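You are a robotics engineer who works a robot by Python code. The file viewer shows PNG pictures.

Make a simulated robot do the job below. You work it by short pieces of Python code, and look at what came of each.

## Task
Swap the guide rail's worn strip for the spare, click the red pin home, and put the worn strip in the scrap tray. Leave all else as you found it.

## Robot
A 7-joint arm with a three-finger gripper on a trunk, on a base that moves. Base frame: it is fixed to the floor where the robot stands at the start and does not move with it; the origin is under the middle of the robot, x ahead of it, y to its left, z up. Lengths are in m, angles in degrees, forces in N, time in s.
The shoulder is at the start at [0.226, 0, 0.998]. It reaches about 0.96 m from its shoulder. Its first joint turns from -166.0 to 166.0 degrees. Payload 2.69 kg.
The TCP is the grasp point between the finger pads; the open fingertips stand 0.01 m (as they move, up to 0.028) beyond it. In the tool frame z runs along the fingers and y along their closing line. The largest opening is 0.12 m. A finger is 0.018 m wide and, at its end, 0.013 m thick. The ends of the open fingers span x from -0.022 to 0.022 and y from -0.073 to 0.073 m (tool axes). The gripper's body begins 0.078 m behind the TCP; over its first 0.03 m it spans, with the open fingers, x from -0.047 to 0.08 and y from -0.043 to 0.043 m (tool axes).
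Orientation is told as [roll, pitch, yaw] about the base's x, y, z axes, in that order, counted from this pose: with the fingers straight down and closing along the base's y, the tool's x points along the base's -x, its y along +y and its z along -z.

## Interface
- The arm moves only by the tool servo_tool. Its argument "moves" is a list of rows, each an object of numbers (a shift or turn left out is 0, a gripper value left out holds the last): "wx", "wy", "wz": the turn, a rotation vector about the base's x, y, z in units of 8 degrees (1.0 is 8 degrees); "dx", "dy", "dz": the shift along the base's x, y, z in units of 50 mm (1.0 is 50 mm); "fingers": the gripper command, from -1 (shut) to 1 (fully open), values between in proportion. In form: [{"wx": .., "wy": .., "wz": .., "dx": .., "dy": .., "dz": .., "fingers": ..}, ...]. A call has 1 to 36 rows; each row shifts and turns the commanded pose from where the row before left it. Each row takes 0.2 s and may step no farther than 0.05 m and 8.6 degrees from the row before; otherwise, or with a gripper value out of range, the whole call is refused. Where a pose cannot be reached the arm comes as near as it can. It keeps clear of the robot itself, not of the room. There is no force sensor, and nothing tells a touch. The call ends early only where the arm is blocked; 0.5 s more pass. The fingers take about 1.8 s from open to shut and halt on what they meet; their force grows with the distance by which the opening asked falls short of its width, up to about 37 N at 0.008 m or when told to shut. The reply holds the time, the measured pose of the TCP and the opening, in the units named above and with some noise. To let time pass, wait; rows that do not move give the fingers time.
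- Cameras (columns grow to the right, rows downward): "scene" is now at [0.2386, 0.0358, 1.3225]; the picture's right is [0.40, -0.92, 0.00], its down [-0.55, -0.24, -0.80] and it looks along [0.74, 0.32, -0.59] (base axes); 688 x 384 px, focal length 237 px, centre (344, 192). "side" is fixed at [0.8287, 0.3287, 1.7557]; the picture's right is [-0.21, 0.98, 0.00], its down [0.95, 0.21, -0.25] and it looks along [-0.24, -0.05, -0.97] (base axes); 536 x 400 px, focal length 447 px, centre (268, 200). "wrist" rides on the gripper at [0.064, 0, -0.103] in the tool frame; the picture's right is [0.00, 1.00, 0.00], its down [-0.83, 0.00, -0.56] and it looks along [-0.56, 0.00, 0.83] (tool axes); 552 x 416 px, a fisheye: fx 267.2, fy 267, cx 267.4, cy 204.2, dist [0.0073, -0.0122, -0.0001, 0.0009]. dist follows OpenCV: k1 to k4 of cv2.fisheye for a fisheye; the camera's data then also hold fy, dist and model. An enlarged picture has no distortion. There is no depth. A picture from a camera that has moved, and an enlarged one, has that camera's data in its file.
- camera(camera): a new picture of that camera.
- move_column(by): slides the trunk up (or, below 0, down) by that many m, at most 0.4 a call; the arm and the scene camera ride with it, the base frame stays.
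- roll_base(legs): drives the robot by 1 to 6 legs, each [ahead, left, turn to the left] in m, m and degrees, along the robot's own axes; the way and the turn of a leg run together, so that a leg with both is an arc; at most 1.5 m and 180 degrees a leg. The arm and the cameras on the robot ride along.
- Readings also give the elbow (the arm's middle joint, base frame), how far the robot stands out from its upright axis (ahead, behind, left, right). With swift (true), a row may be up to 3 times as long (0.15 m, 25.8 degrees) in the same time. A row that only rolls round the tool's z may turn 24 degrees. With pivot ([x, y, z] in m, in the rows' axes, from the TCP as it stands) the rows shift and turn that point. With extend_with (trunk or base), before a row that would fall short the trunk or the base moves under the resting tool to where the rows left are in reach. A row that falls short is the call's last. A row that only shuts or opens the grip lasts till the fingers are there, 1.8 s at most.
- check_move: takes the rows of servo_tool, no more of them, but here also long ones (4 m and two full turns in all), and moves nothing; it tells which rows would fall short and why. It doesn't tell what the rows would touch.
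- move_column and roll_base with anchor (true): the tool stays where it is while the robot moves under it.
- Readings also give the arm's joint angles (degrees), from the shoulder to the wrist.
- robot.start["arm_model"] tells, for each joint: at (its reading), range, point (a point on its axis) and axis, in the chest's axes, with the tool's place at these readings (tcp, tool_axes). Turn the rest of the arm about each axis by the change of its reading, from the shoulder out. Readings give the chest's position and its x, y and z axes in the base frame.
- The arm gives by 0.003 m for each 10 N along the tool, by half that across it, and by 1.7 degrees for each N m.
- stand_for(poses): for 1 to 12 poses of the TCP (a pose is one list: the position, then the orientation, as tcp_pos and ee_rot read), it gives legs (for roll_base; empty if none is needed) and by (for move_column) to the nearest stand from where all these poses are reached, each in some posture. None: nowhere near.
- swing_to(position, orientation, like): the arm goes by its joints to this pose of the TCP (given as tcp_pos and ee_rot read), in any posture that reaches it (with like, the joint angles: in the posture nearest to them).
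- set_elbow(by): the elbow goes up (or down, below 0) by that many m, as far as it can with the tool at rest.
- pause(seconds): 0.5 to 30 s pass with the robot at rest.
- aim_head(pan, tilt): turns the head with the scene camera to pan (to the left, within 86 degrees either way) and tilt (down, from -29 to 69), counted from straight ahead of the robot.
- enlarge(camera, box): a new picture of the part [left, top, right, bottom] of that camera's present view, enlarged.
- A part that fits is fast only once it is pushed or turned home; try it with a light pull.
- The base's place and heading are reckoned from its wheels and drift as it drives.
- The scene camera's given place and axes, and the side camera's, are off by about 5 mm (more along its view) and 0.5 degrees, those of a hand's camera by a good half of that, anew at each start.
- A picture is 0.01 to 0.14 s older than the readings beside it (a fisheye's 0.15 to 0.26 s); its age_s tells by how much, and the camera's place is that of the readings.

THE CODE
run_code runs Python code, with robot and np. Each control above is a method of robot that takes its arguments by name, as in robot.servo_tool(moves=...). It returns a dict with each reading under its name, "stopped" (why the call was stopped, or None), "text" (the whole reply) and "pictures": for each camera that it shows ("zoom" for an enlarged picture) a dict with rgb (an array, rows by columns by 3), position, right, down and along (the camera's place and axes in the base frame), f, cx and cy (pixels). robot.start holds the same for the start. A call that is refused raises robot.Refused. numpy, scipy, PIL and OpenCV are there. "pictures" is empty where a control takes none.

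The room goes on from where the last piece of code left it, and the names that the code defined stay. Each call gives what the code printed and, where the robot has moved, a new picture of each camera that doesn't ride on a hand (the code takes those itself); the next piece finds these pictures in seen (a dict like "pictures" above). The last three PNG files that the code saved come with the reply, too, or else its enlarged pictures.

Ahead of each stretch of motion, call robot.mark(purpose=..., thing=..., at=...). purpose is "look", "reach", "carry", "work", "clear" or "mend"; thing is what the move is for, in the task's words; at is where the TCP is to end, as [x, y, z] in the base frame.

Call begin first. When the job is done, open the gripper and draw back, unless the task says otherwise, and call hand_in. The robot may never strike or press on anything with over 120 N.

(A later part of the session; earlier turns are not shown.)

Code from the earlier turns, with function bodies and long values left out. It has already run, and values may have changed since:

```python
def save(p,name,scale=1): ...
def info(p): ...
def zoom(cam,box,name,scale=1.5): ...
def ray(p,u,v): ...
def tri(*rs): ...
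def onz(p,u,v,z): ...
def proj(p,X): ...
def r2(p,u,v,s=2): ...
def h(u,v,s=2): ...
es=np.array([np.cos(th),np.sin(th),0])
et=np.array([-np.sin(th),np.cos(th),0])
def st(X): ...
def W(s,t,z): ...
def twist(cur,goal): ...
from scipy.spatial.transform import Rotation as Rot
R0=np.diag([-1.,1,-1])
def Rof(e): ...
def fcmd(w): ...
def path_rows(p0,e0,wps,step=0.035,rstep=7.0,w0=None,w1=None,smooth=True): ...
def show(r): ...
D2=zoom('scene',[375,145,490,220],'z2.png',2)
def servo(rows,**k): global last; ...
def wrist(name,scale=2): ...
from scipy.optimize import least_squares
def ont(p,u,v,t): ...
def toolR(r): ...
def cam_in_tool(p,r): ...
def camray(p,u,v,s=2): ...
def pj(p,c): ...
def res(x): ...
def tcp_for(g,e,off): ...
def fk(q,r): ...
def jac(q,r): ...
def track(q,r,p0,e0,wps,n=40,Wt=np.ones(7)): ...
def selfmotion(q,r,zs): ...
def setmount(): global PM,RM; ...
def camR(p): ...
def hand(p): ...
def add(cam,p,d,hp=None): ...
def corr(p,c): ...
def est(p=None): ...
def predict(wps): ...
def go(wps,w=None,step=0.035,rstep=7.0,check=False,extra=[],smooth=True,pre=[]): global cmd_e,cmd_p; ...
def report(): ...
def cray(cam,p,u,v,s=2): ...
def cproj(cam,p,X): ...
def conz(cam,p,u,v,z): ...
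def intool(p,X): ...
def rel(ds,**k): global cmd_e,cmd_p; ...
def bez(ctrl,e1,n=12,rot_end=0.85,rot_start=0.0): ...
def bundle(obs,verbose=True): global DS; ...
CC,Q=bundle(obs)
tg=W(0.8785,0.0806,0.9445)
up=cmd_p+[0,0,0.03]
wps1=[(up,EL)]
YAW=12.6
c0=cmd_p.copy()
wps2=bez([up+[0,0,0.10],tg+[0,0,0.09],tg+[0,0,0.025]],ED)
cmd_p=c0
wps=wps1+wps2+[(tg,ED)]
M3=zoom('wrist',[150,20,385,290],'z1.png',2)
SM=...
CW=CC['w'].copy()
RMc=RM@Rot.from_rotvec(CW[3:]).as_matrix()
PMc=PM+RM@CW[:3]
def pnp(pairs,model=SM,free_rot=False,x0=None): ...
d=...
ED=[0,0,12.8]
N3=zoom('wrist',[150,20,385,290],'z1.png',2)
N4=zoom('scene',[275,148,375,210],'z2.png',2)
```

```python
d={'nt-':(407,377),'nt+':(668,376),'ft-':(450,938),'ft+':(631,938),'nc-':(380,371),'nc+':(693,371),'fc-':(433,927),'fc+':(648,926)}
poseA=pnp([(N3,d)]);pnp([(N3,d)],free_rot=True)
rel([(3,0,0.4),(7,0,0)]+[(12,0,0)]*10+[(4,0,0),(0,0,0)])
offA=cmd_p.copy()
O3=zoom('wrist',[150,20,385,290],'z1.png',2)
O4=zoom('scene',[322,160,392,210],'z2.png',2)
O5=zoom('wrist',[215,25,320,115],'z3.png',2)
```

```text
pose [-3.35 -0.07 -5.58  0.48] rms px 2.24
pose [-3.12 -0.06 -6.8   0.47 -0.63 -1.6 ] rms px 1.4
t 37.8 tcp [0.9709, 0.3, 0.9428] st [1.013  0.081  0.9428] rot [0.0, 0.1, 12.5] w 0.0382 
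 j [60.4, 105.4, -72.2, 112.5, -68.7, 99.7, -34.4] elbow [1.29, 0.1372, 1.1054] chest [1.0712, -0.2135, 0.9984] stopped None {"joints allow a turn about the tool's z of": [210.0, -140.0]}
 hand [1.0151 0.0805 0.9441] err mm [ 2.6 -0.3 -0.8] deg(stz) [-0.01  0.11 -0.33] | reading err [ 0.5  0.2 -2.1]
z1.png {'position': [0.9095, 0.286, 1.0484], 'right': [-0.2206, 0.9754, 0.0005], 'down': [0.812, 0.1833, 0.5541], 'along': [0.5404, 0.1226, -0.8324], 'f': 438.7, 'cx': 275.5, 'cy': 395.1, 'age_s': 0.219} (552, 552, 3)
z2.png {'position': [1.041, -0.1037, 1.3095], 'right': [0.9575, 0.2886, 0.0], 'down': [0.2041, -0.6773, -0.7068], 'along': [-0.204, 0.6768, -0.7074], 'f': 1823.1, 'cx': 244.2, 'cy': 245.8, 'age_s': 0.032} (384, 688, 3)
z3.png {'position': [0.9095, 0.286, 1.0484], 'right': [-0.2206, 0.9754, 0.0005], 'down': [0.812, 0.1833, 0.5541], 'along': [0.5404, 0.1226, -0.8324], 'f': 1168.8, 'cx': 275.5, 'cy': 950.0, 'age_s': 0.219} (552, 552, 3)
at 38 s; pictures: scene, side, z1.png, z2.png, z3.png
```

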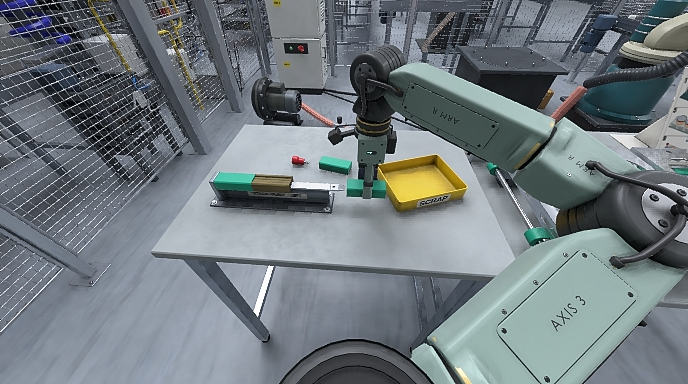

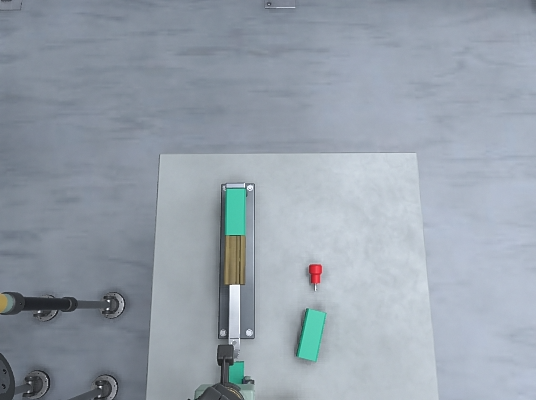

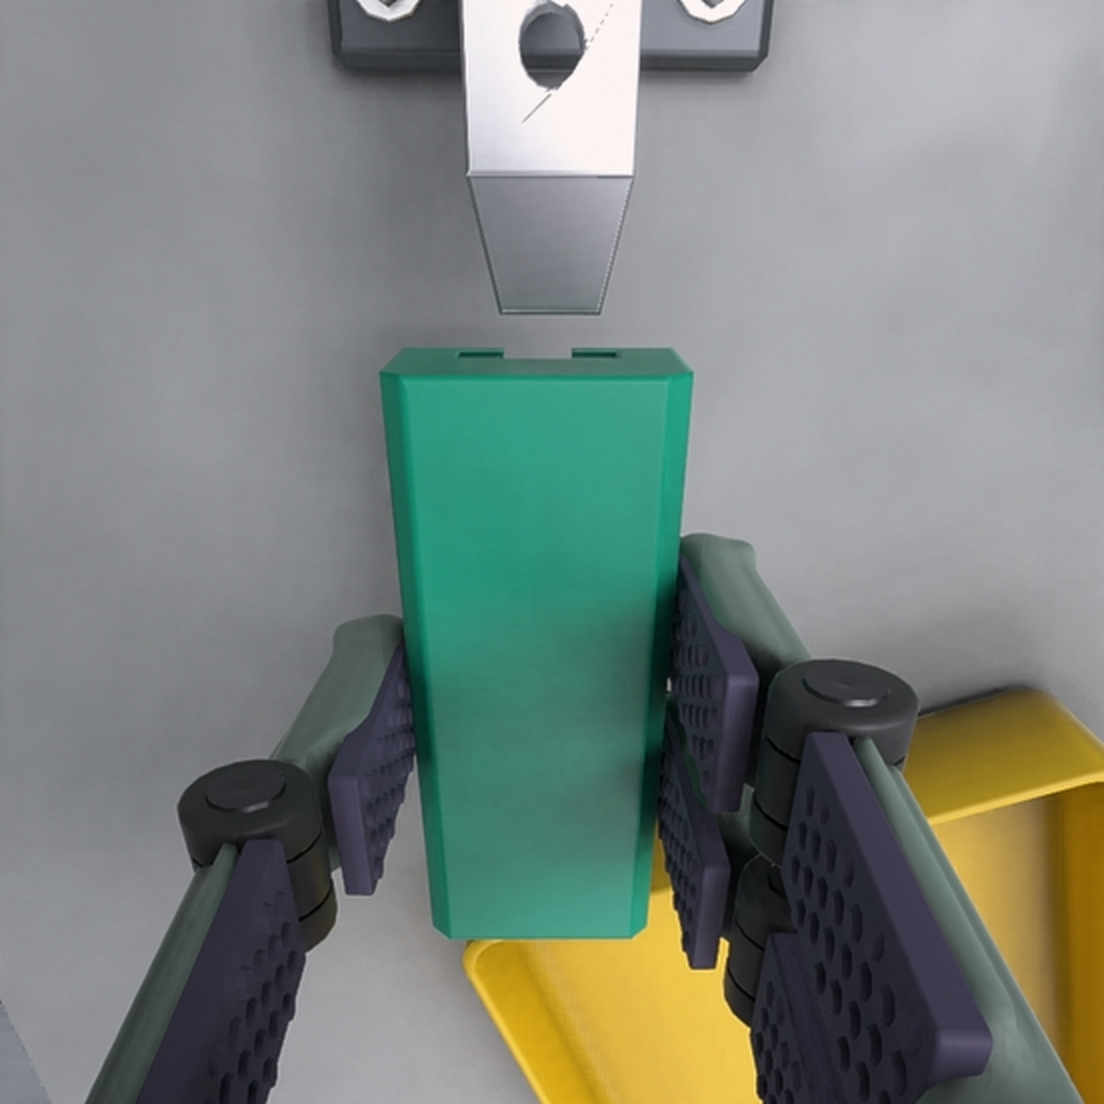

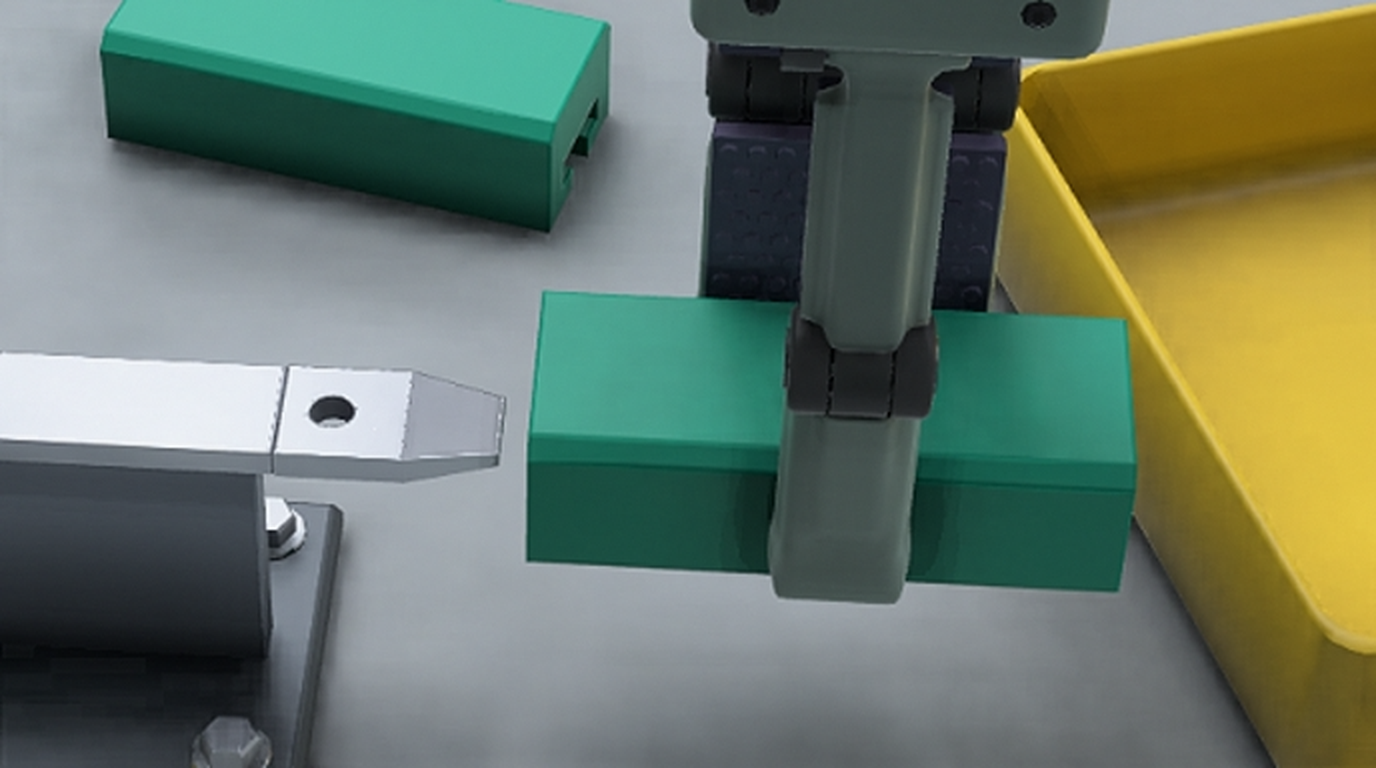

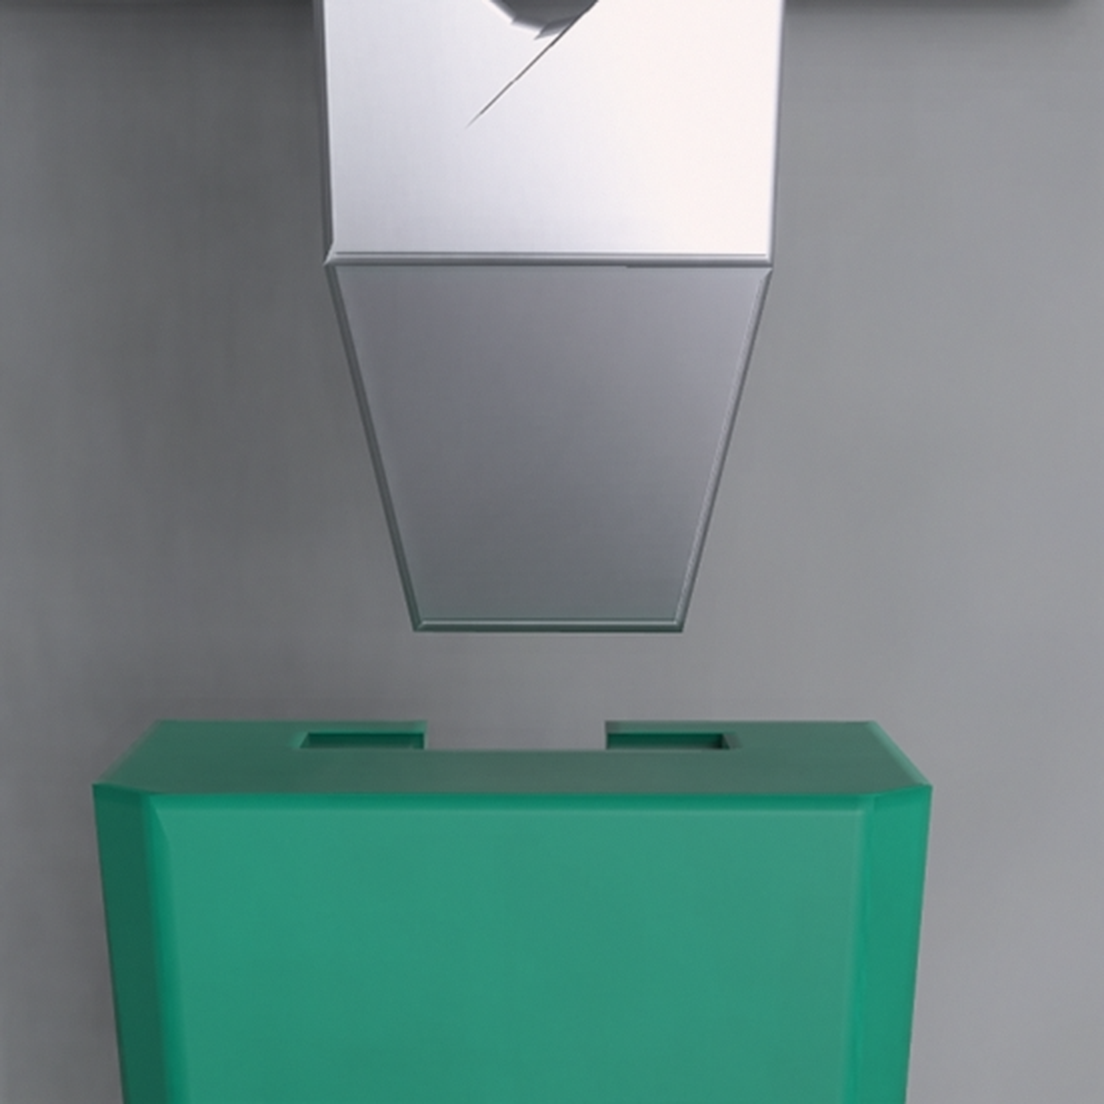

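```python
def hz(p,u,v,zmm):
    """point in upright hand frame (mm) at height zmm"""
    dd=RMc@camray(p,u,v);X=PMc+dd*(-zmm/1000-PMc[2])/dd[2];return (R0@X*1000).round(2)
for nm,p,uv,z in [('hole',O3,(552,45),-20.6),('tap-',O5,(324,263),-20.6),('tap+',O5,(773,265),-20.6),('nose-',O5,(414,630),-22.2),('nose+',O5,(683,630),-22.2),('neck-',O5,(426,721),-30.9),('neck+',O5,(605,721),-30.9),('nb-',O5,(157,720),-30.9),('nb+',O5,(876,721),-30.9),('nc-',O5,(92,785),-9.4),('nc+',O5,(932,786),-9.4),('fc-',O3,(433,927),-9.4),('fc+',O3,(648,926),-9.4)]:
    print(nm,hz(p,*uv,z))
print('at grip:',hz(N3,493,977,-20.6),hz(N3,590,977,-20.6),hz(N3,512,1022,-22.2),hz(N3,573,1022,-22.2))
def cont(cam,p,u,v,t):
    o,d=cray(cam,p,u,v);return (st(o+d*(t-o@et)/(d@et))*1000).round(2)
T0=0.0805
print('on rail ',cont('c',N4,259,558,T0-0.019),cont('c',N4,726,582,T0-0.019),cont('c',N4,243,473,T0-0.019),cont('c',N4,723,497,T0-0.019))
for dt in (0,-0.0015): print('off',dt,cont('c',O4,527,561,T0-0.019+dt),cont('c',O4,1118,591,T0-0.019+dt),cont('c',O4,528,457,T0-0.019+dt),cont('c',O4,1136,487,T0-0.019+dt))
print('rail',cont('c',O4,402,459,T0-0.01),cont('c',O4,402,481,T0-0.01),cont('c',O4,498,457,T0-0.0062),cont('c',O4,498,466,T0-0.0062),cont('c',O4,5,441,T0-0.01),cont('c',O4,5,461,T0-0.01))
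O6=zoom('side',[190,270,290,400],'z1.png',2)
O7=zoom('wrist',[180,0,355,80],'z2.png',2)
```

```text
hole [-79.77   1.02 -20.6 ]
tap- [-67.65  -9.12 -20.6 ]
tap+ [-67.78  11.03 -20.6 ]
nose- [-53.   -5.5 -22.2]
nose+ [-53.13   7.67 -22.2 ]
neck- [-47.89  -5.42 -30.9 ]
neck+ [-47.99   4.12 -30.9 ]
nb- [-47.79 -19.75 -30.9 ]
nb+ [-48.14  18.55 -30.9 ]
nc- [-47.83 -19.66  -9.4 ]
nc+ [-48.18  18.66  -9.4 ]
fc- [ 43.02 -19.05  -9.4 ]
fc+ [42.33 19.49 -9.4 ]
at grip: [ 67.1   -9.59 -20.6 ] [ 66.87  10.33 -20.6 ] [ 82.43  -5.98 -22.2 ] [ 82.27   7.23 -22.2 ]
on rail  [832.1   61.5  910.29] [923.7   61.5  910.51] [832.81  61.5  933.21] [924.3   61.5  933.39]
off 0 [967.94  61.5  908.5 ] [1059.11   61.5   908.82] [967.99  61.5  931.15] [1059.11   61.5   931.43]
off -0.0015 [968.04  60.   910.07] [1058.86   60.    910.38] [968.09  60.   932.63] [1058.86   60.    932.91]
rail [947.83  70.5  920.45] [947.74  70.5  915.63] [962.48  74.3  918.22] [962.48  74.3  916.24] [885.56  70.5  919.9 ] [885.13  70.5  915.48]
z1.png {'position': [0.8287, 0.3287, 1.7557], 'right': [-0.2128, 0.9771, 0.0], 'down': [0.947, 0.2063, -0.2461], 'along': [-0.2405, -0.0524, -0.9692], 'f': 1376.3, 'cx': 354.2, 'cy': -215.4, 'age_s': 0.031} (400, 536, 3)
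z2.png {'position': [0.9095, 0.286, 1.0484], 'right': [-0.2206, 0.9754, 0.0005], 'down': [0.812, 0.1833, 0.5541], 'along': [0.5404, 0.1226, -0.8324], 'f': 638.1, 'cx': 275.4, 'cy': 758.1, 'age_s': 0.219} (552, 552, 3)
at 38 s; pictures: z1.png, z2.png
```

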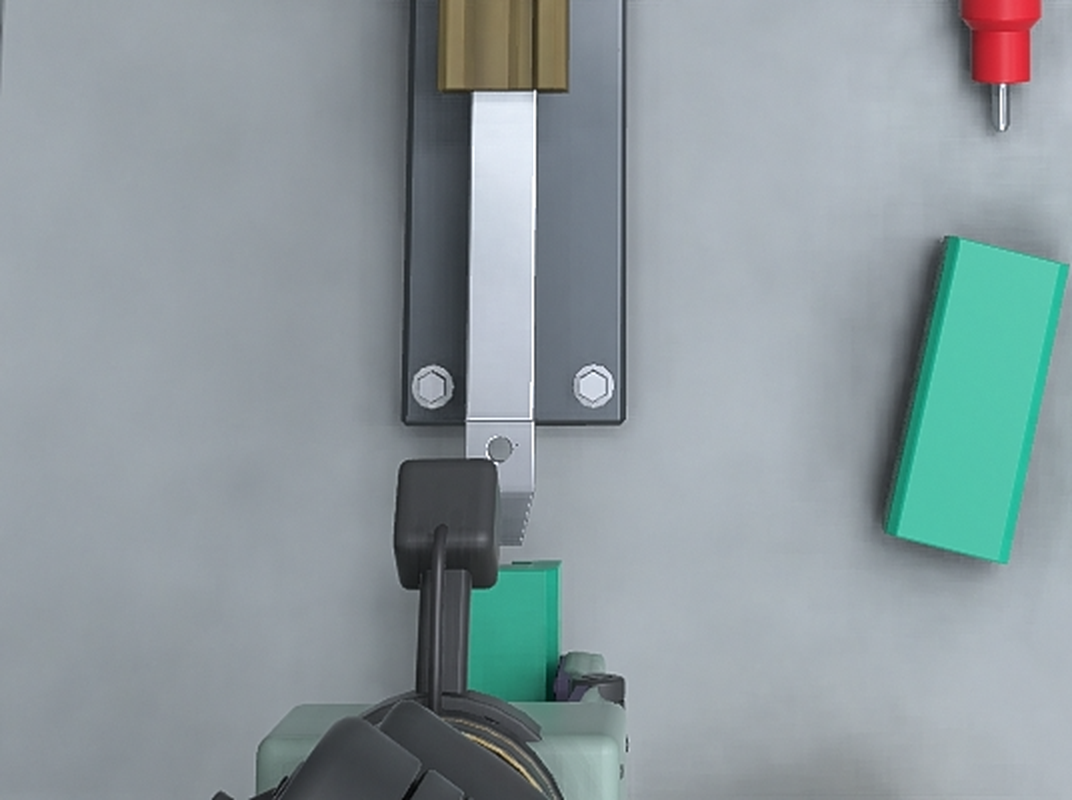

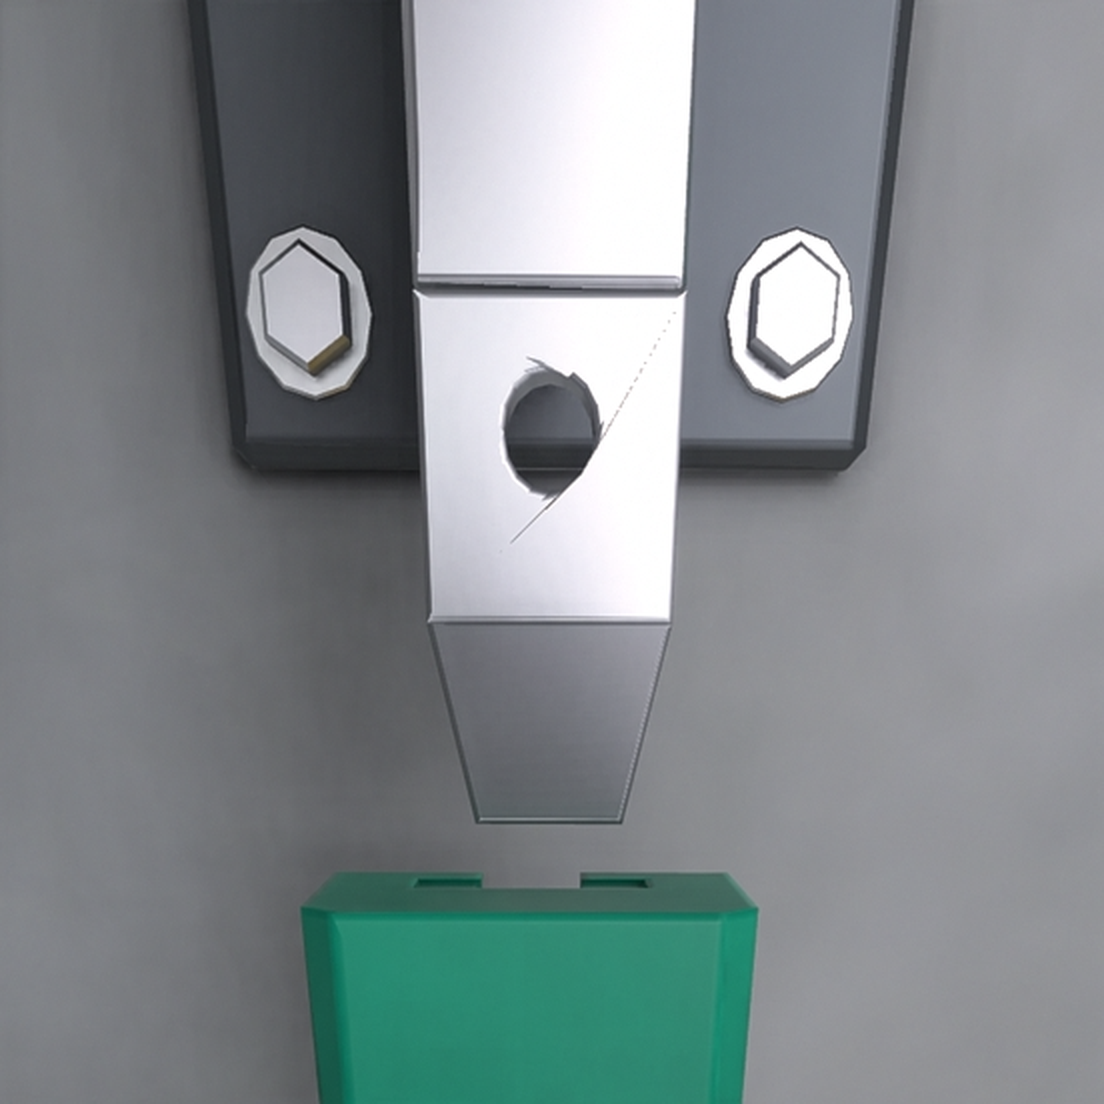

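```python
park=W(1.016,0.015,0.8938)
robot.mark(purpose='carry',thing='end strip (good, in front of the worn strip)',at=park.tolist())
wps=bez([W(1.018,0.04,0.947),W(1.016,0.015,0.935),park+[0,0,0.006]],ED,n=8)
go(wps,check=True)
go(wps+[(park,ED)],step=0.018,extra=[{'dz':0.0}])
P3=zoom('wrist',[150,20,385,290],'z1.png',2)
P4=zoom('scene',[322,180,412,235],'z2.png',2)
```

```text
pred end q [ 68. 102. -72. 127. -70.  96. -29.] elbow [ 1.3141 -0.1835  1.0841] min elbow z 1.084 q max [ 68. 105. -69. 127. -67. 100. -29.] q min [ 60. 102. -72. 112. -70.  96. -34.]
5 every row is in reach
t 39.8 tcp [0.988, 0.2366, 0.8935] st [1.0158 0.0154 0.8935] rot [0.1, 0.1, 12.5] w 0.0382 
 j [68.0, 101.6, -73.1, 127.9, -70.5, 95.5, -28.2] elbow [1.3247, 0.1086, 1.0824] chest [1.0712, -0.2137, 0.9986] stopped None {"joints allow a turn about the tool's z of": [110.0, -150.0]}
 hand [1.0181 0.0146 0.8941] err mm [ 2.1 -0.4  0.3] deg(stz) [ 0.12  0.19 -0.37] | reading err [-0.2  0.4 -0.3]
z1.png {'position': [0.927, 0.2222, 0.9984], 'right': [-0.2198, 0.9755, 0.0028], 'down': [0.8132, 0.1817, 0.5529], 'along': [0.5389, 0.1238, -0.8332], 'f': 438.7, 'cx': 275.5, 'cy': 395.1, 'age_s': 0.215} (552, 552, 3)
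z2.png {'position': [1.041, -0.1039, 1.3096], 'right': [0.9575, 0.2886, 0.0001], 'down': [0.2041, -0.6771, -0.707], 'along': [-0.204, 0.6769, -0.7072], 'f': 1657.4, 'cx': 183.4, 'cy': 83.8, 'age_s': 0.028} (384, 688, 3)
at 40 s; pictures: scene, side, z1.png, z2.png
```

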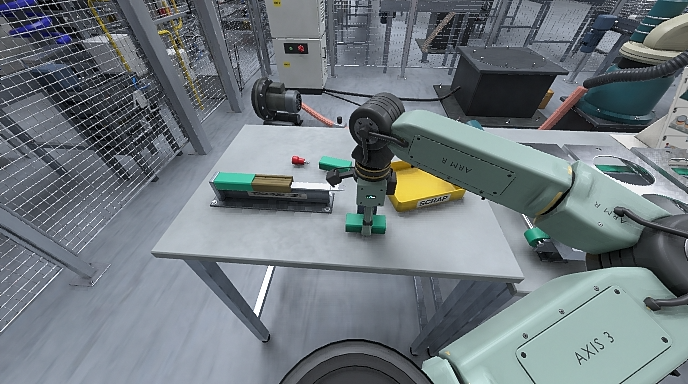

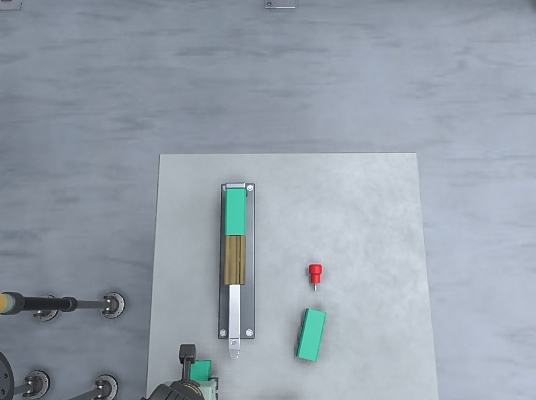

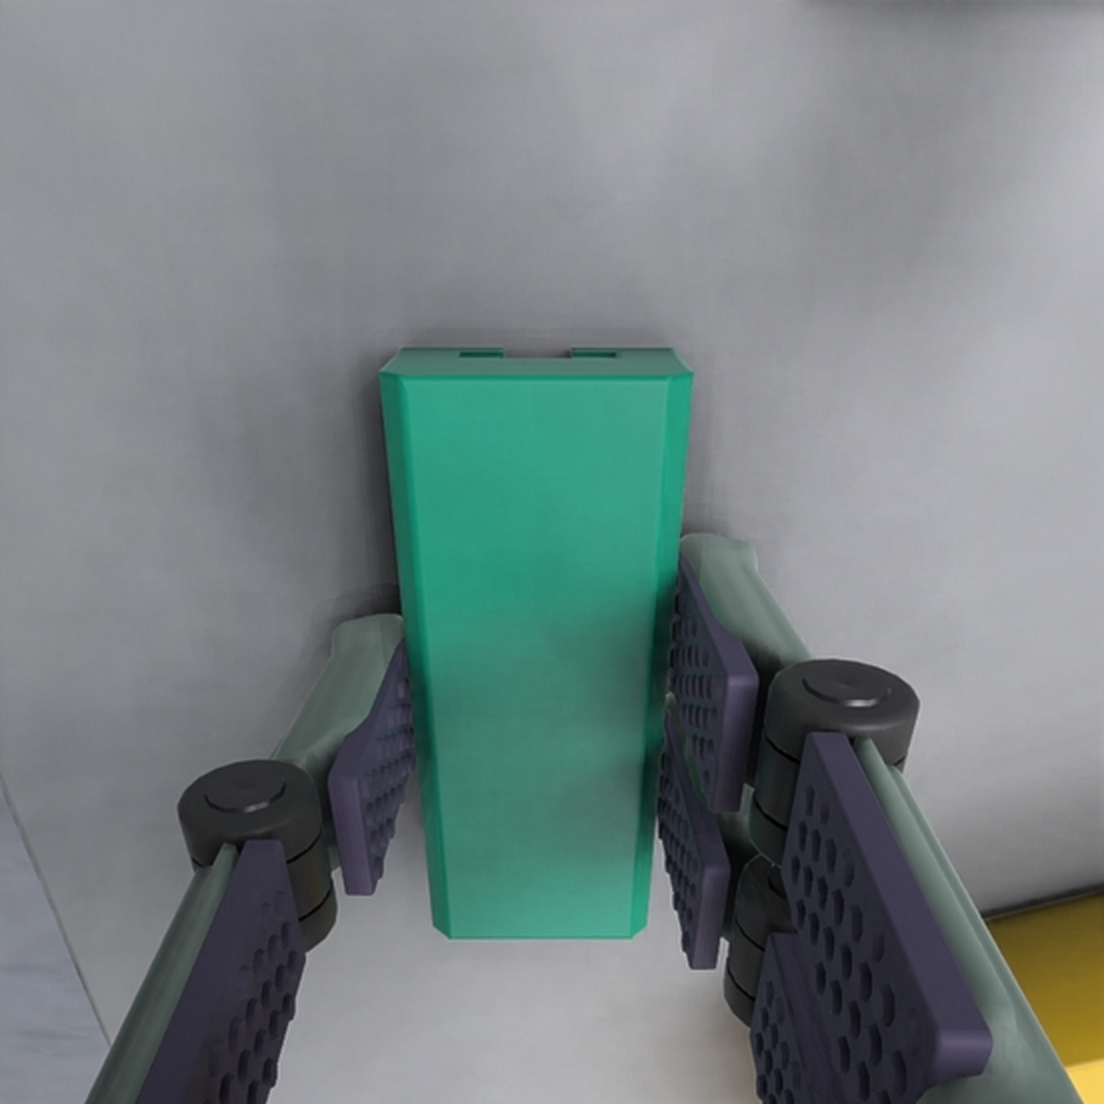

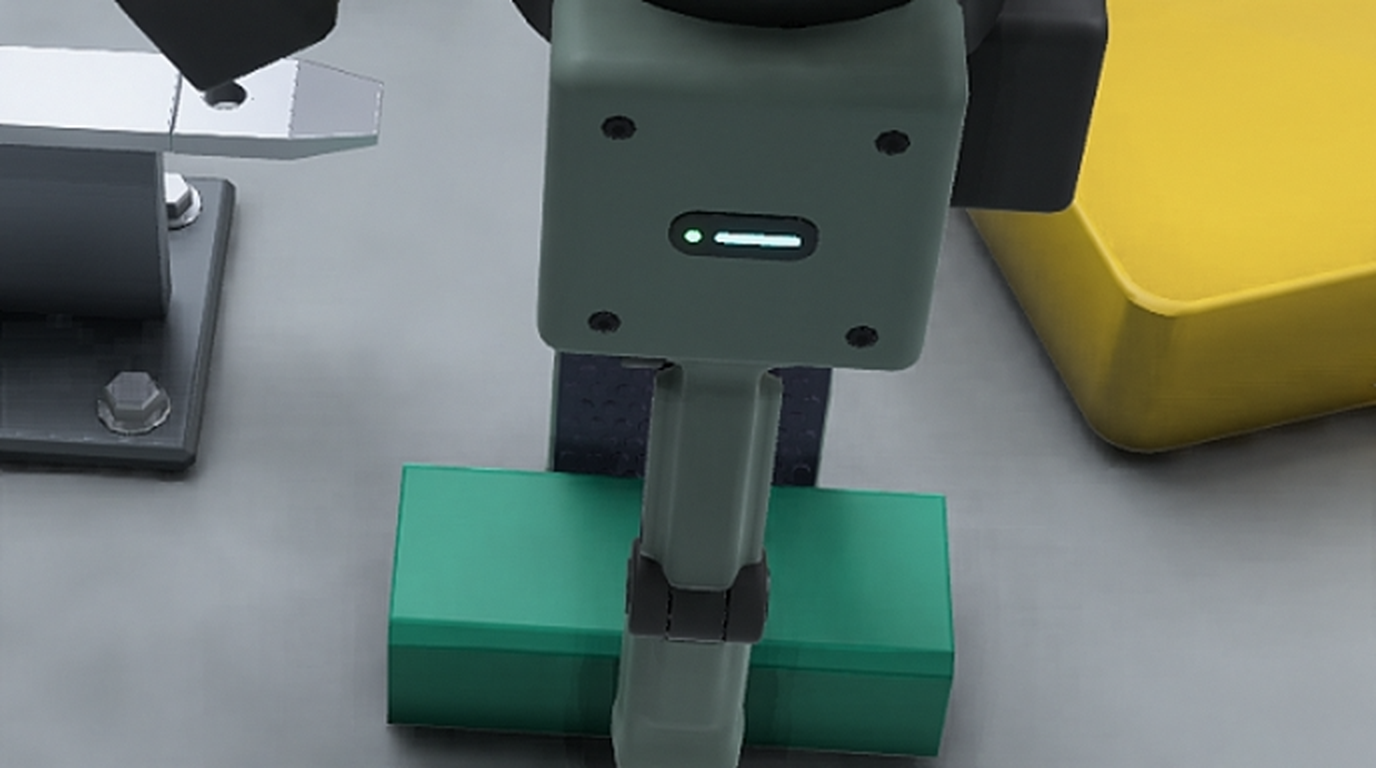

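```python
robot.mark(purpose='clear',thing='end strip (good, in front of the worn strip)',at=(park+[0,0,0.03]).tolist())
rel([(0,0,0,0.058)])
P5=zoom('wrist',[150,20,385,290],'z3.png',2)
tw_=W(0.7865,0.0798,0.9445)
up=cmd_p+[0,0,0.03]
c0=cmd_p.copy();cmd_p=up;wps2=bez([up+[0,0,0.10],tw_+[0,0,0.085]+es*0.03,tw_+[0,0,0.022]],ED);cmd_p=c0
wps=[(up,ED)]+wps2+[(tw_,ED)]
print(np.array([st(p) for p,_ in wps]))
predict(wps)
robot.mark(purpose='reach',thing='worn strip',at=tw_.tolist())
go(wps,w=0.06,step=0.03,extra=[{'dz':0.0}])
Q3=zoom('wrist',[150,20,385,290],'z1.png',2)
Q4=zoom('scene',[235,148,335,210],'z2.png',2)
```

```text
t 40.6 tcp [0.9881, 0.2367, 0.8931] st [1.0159 0.0155 0.8931] rot [0.2, 0.2, 12.9] w 0.0584 
 j [68.0, 101.5, -73.1, 127.9, -70.6, 95.6, -28.6] elbow [1.3239, 0.1051, 1.0791] chest [1.0713, -0.2135, 0.9984] stopped None {"joints allow a turn about the tool's z of": [110.0, -150.0]}
 hand [1.0172 0.0155 0.8939] err mm [1.2 0.5 0.1] deg(stz) [0.26 0.1  0.12] | reading err [-0.1  0.5 -0.7]
z3.png {'position': [0.926, 0.2221, 0.9981], 'right': [-0.2282, 0.9736, 0.0052], 'down': [0.811, 0.1872, 0.5542], 'along': [0.5386, 0.1308, -0.8323], 'f': 438.7, 'cx': 275.5, 'cy': 395.1, 'age_s': 0.213} (552, 552, 3)
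[[1.016  0.015  0.9238]
 [1.0121 0.0163 0.9469]
 [1.0011 0.0198 0.9661]
 [0.9844 0.0251 0.9815]
 [0.9632 0.0318 0.9933]
 [0.9388 0.0394 1.0015]
 [0.9125 0.0474 1.0063]
 [0.8856 0.0554 1.0076]
 [0.8593 0.063  1.0057]
 [0.835  0.0697 1.0005]
 [0.8139 0.075  0.9922]
 [0.7973 0.0785 0.9808]
 [0.7865 0.0798 0.9665]
 [0.7865 0.0798 0.9445]]
pred end q [ 28. 114. -82. 102. -65.  92. -14.] elbow [ 1.1269 -0.0389  1.15  ] min elbow z 1.081 q max [ 68. 117. -65. 128. -59. 101. -14.] q min [ 28. 102. -82. 100. -70.  92. -29.]
t 44.0 tcp [0.7497, 0.2488, 0.9445] st [0.7859 0.0793 0.9445] rot [0.2, 0.0, 12.6] w 0.0604 
 j [27.4, 110.6, -79.3, 102.7, -67.6, 95.2, -12.5] elbow [1.1081, 0.216, 1.1311] chest [1.071, -0.2128, 0.9993] stopped None {"joints allow a turn about the tool's z of": [190.0, -160.0]}
 hand [0.788  0.0799 0.9439] err mm [ 1.5  0.1 -0.6] deg(stz) [ 0.03  0.04 -0.32] | reading err [-0.6 -0.5  0. ]
z1.png {'position': [0.6879, 0.2358, 1.0481], 'right': [-0.2206, 0.9753, 0.0013], 'down': [0.8114, 0.1829, 0.5552], 'along': [0.5412, 0.1235, -0.8317], 'f': 438.7, 'cx': 275.5, 'cy': 395.1, 'age_s': 0.239} (552, 552, 3)
z2.png {'position': [1.041, -0.1037, 1.3108], 'right': [0.9575, 0.2886, 0.0], 'down': [0.2042, -0.6772, -0.7069], 'along': [-0.204, 0.6768, -0.7073], 'f': 1470.2, 'cx': 709.4, 'cy': 272.5, 'age_s': 0.019} (384, 688, 3)
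at 44 s; pictures: scene, side, z3.png, z1.png, z2.png
```

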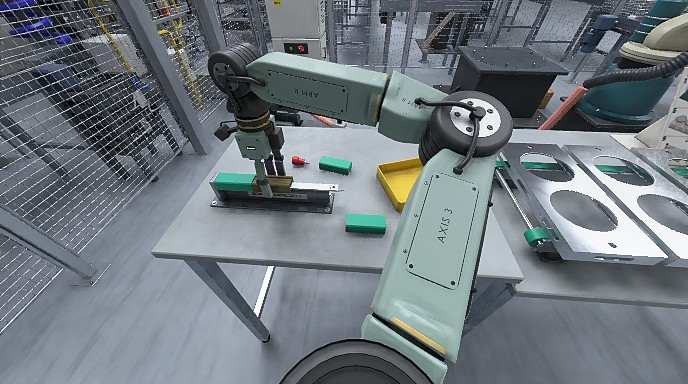

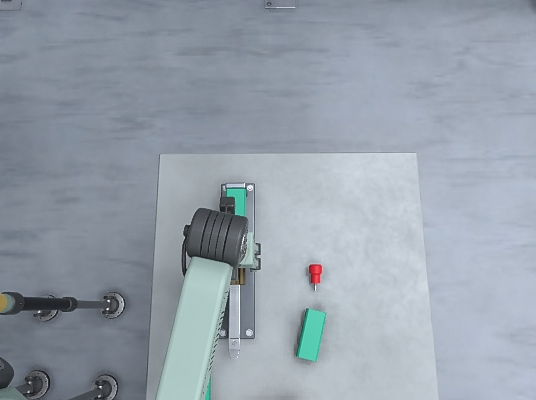

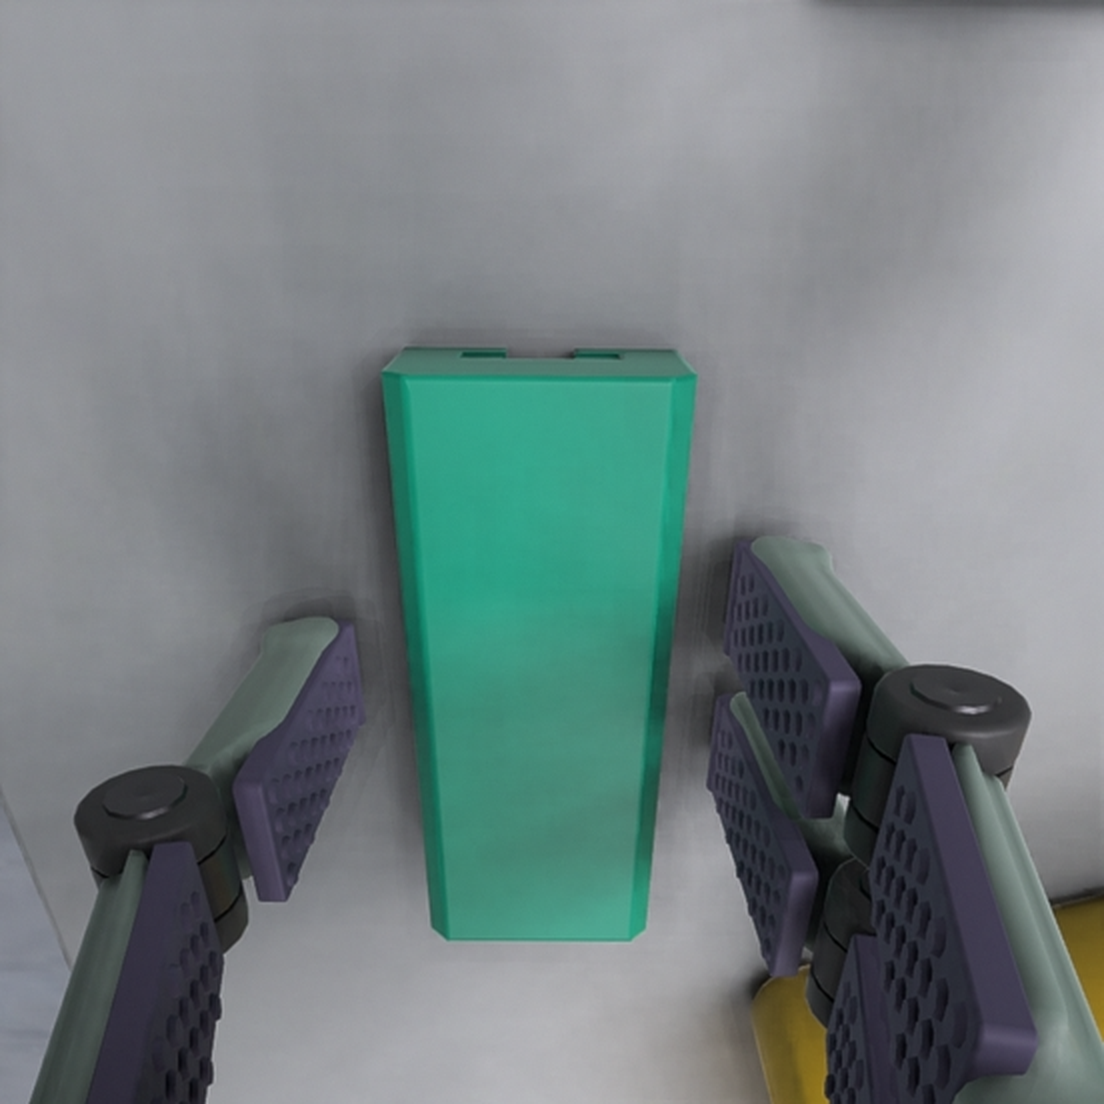

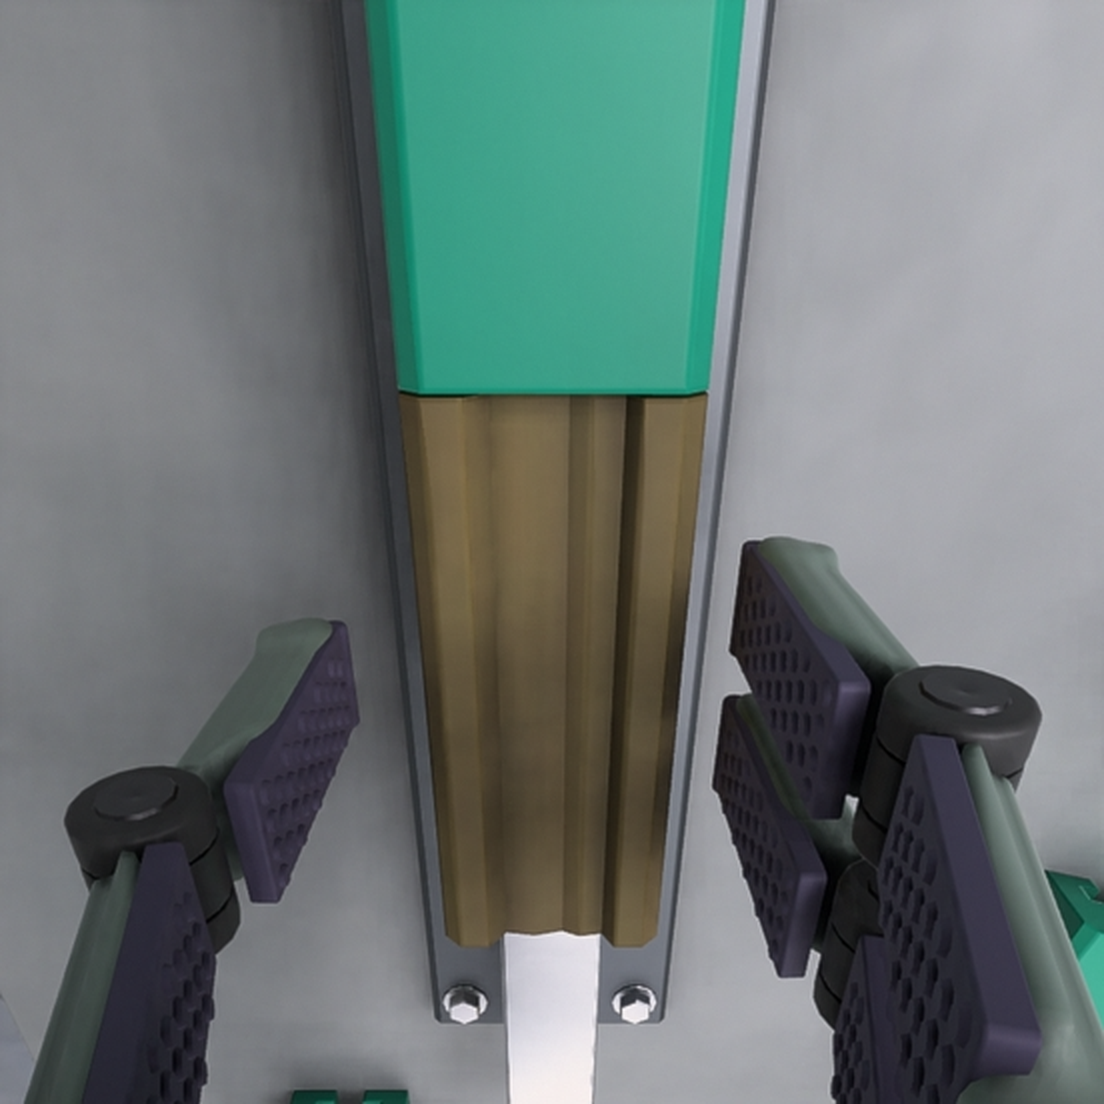

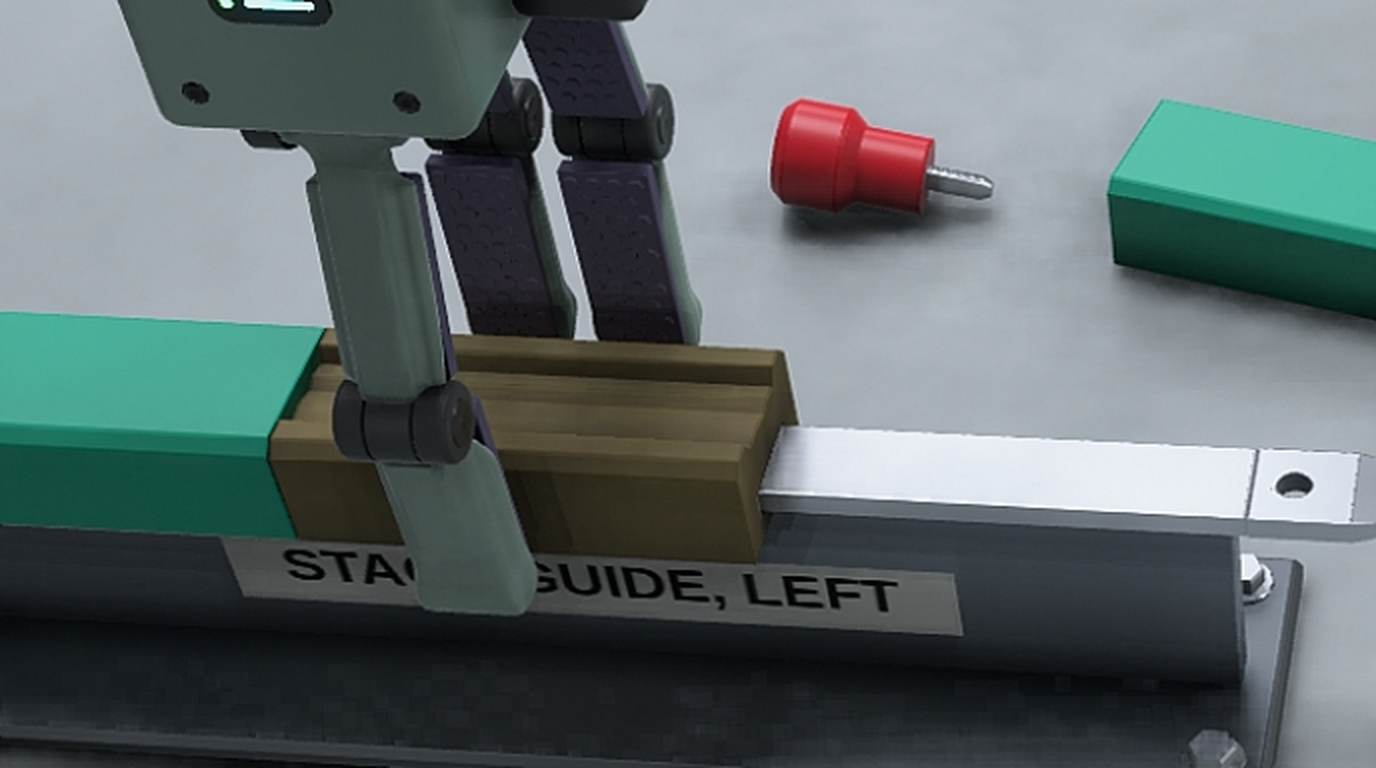

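```python
d={'nc-':(398,391),'nc+':(708,391),'fc-':(444,936),'fc+':(657,936)}
pw=pnp([(Q3,d)])
rim=[st(conz('c',D2,*uv,0.900)) for uv in [(352,594),(1057,437),(735,92)]];print(rim,'centre',(rim[0]+rim[2])/2)
print([st(conz('c',D2,*uv,0.860)) for uv in [(340,692),(992,548)]])
tray=W(1.160,0.160,0.8975)
c0=cmd_p.copy();cmd_p=W(1.016,0.0824,0.9449)
wps_tray=bez([W(1.05,0.085,0.975),W(1.16,0.16,0.99),tray+[0,0,0.012]],ED,n=10)+[(tray,ED)]
print(np.array([st(p) for p,_ in wps_tray]));cmd_p=c0
predict([(W(1.016,0.0824,0.9449),ED)]+wps_tray)
robot.mark(purpose='work',thing='worn strip',at=W(1.016,0.0824,0.9449).tolist())
rel([(0,1.9,0,0.042),(0,0,0,0.0),(0,0,0,0.0)])
R3=zoom('wrist',[150,20,385,290],'z1.png',2)
```

```text
pose [-1.06  1.79 -5.3   0.38] rms px 0.67
[array([1.0945, 0.0578, 0.9   ]), array([1.2722, 0.1233, 0.9   ]), array([1.2218, 0.2631, 0.9   ])] centre [1.1581 0.1604 0.9   ]
[array([1.0984, 0.0621, 0.86  ]), array([1.2702, 0.1234, 0.86  ])]
[[1.0283 0.0852 0.9534]
 [1.044  0.0915 0.9605]
 [1.0621 0.1003 0.9657]
 [1.0814 0.1108 0.9686]
 [1.1008 0.1222 0.9687]
 [1.1191 0.1334 0.9654]
 [1.1353 0.1437 0.9583]
 [1.1483 0.1522 0.947 ]
 [1.1569 0.1579 0.9309]
 [1.16   0.16   0.9095]
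 [1.16   0.16   0.8975]]
pred end q [ 64.  98. -78.  94. -81. 101. -60.] elbow [ 1.3086 -0.1613  1.0582] min elbow z 1.058 q max [ 64. 110. -70. 112. -67. 105. -13.] q min [ 30.  98. -79.  92. -81.  95. -60.]
t 45.3 tcp [0.7497, 0.2508, 0.943] st [0.7864 0.0812 0.943 ] rot [0.2, 0.1, 12.7] w 0.0381 
 j [27.3, 110.5, -79.4, 102.3, -67.8, 95.3, -12.9] elbow [1.1092, 0.2143, 1.1287] chest [1.071, -0.2128, 0.9993] stopped None {"joints allow a turn about the tool's z of": [190.0, -160.0]}
 hand [0.789  0.0824 0.9433] err mm [ 2.5  0.7 -1.2] deg(stz) [ 0.04  0.02 -0.14] | reading err [-0.1 -0.5 -1.5]
z1.png {'position': [0.6884, 0.2382, 1.0475], 'right': [-0.2238, 0.9746, 0.0014], 'down': [0.8106, 0.1853, 0.5555], 'along': [0.5411, 0.1255, -0.8316], 'f': 438.7, 'cx': 275.5, 'cy': 395.1, 'age_s': 0.237} (552, 552, 3)
at 45 s; pictures: scene, side, z1.png
```

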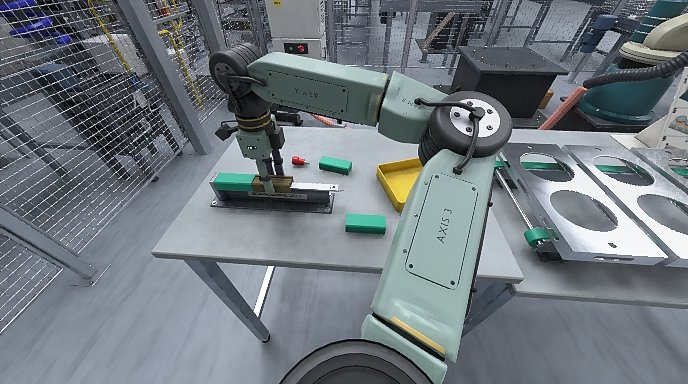

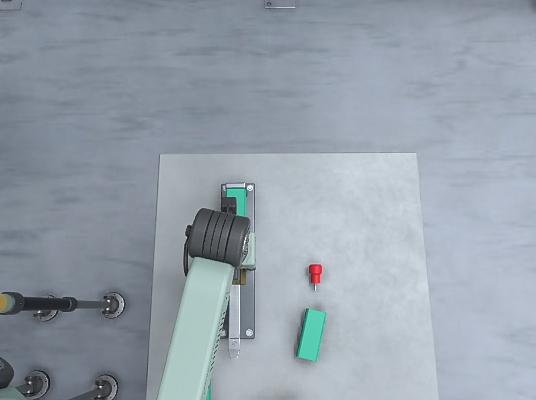

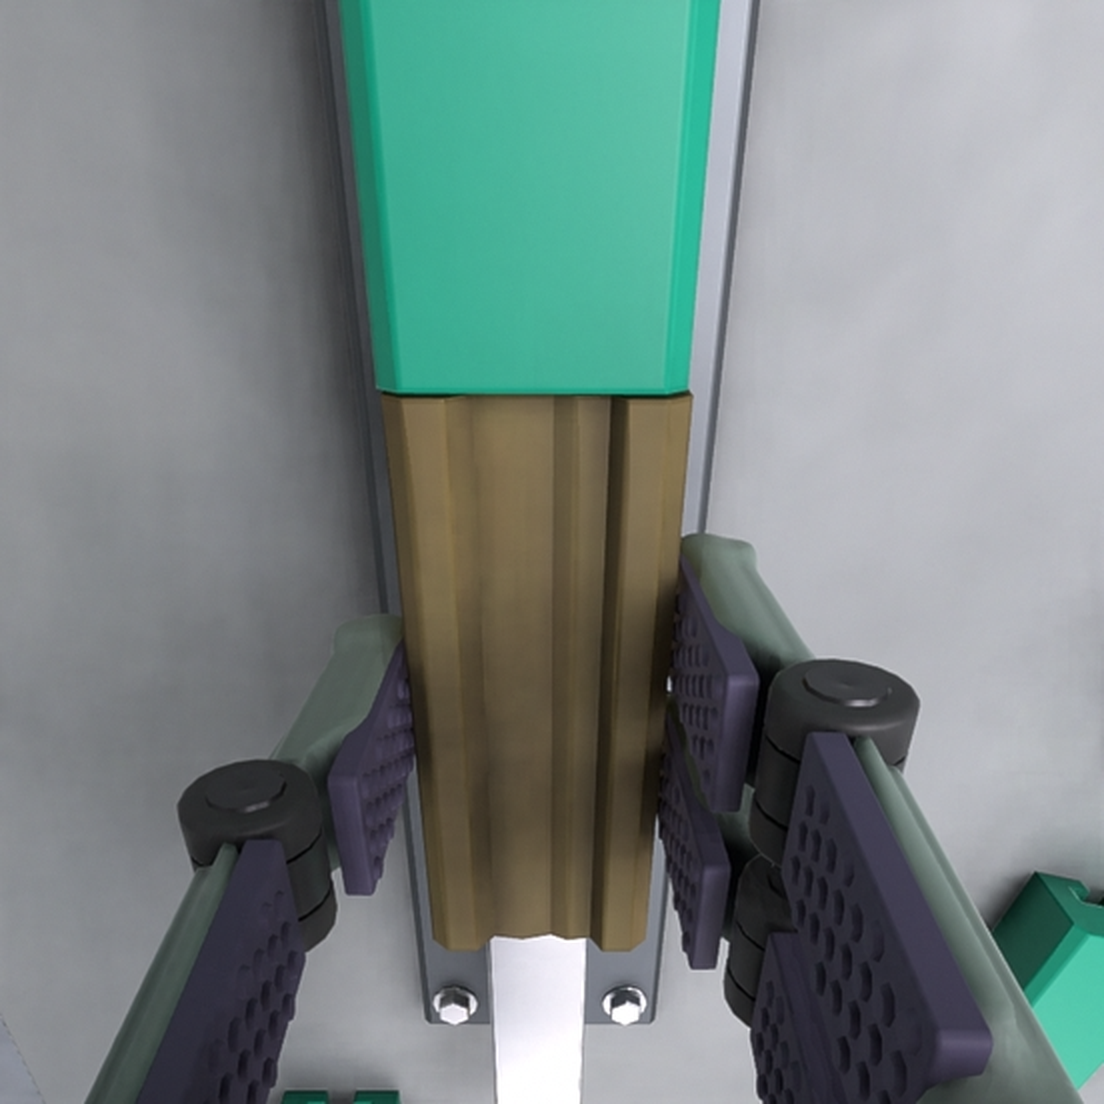

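```python
rel([(3,0,0.5),(8,0,0)]+[(15,0.04,0)]*14+[(6,0,0)])
offW=cmd_p.copy();print(st(offW))
T3=zoom('wrist',[150,20,385,290],'z1.png',2)
T4=zoom('scene',[322,160,392,210],'z2.png',2)
```

```text
t 49.0 tcp [0.9714, 0.3009, 0.9436] st [1.0136 0.0817 0.9436] rot [0.2, 0.1, 12.6] w 0.0381 
 j [59.9, 104.6, -71.6, 112.2, -69.3, 100.5, -34.2] elbow [1.2854, 0.1378, 1.0983] chest [1.0711, -0.2129, 0.9994] stopped None {"joints allow a turn about the tool's z of": [210.0, -140.0]}
 hand [1.0146 0.0816 0.9459] err mm [ 1.1 -0.7  0.9] deg(stz) [ 0.15  0.15 -0.25] | reading err [ 0.1 -0.5 -1.4]
[1.0135 0.0823 0.945 ]
z1.png {'position': [0.909, 0.2866, 1.0502], 'right': [-0.2219, 0.975, 0.0035], 'down': [0.8125, 0.183, 0.5536], 'along': [0.5392, 0.1256, -0.8328], 'f': 438.7, 'cx': 275.5, 'cy': 395.1, 'age_s': 0.229} (552, 552, 3)
z2.png {'position': [1.0411, -0.1038, 1.3108], 'right': [0.9575, 0.2886, -0.0001], 'down': [0.2041, -0.6772, -0.7069], 'along': [-0.2041, 0.6768, -0.7073], 'f': 1823.1, 'cx': 244.2, 'cy': 245.8, 'age_s': 0.043} (384, 688, 3)
at 49 s; pictures: scene, side, z1.png, z2.png
```

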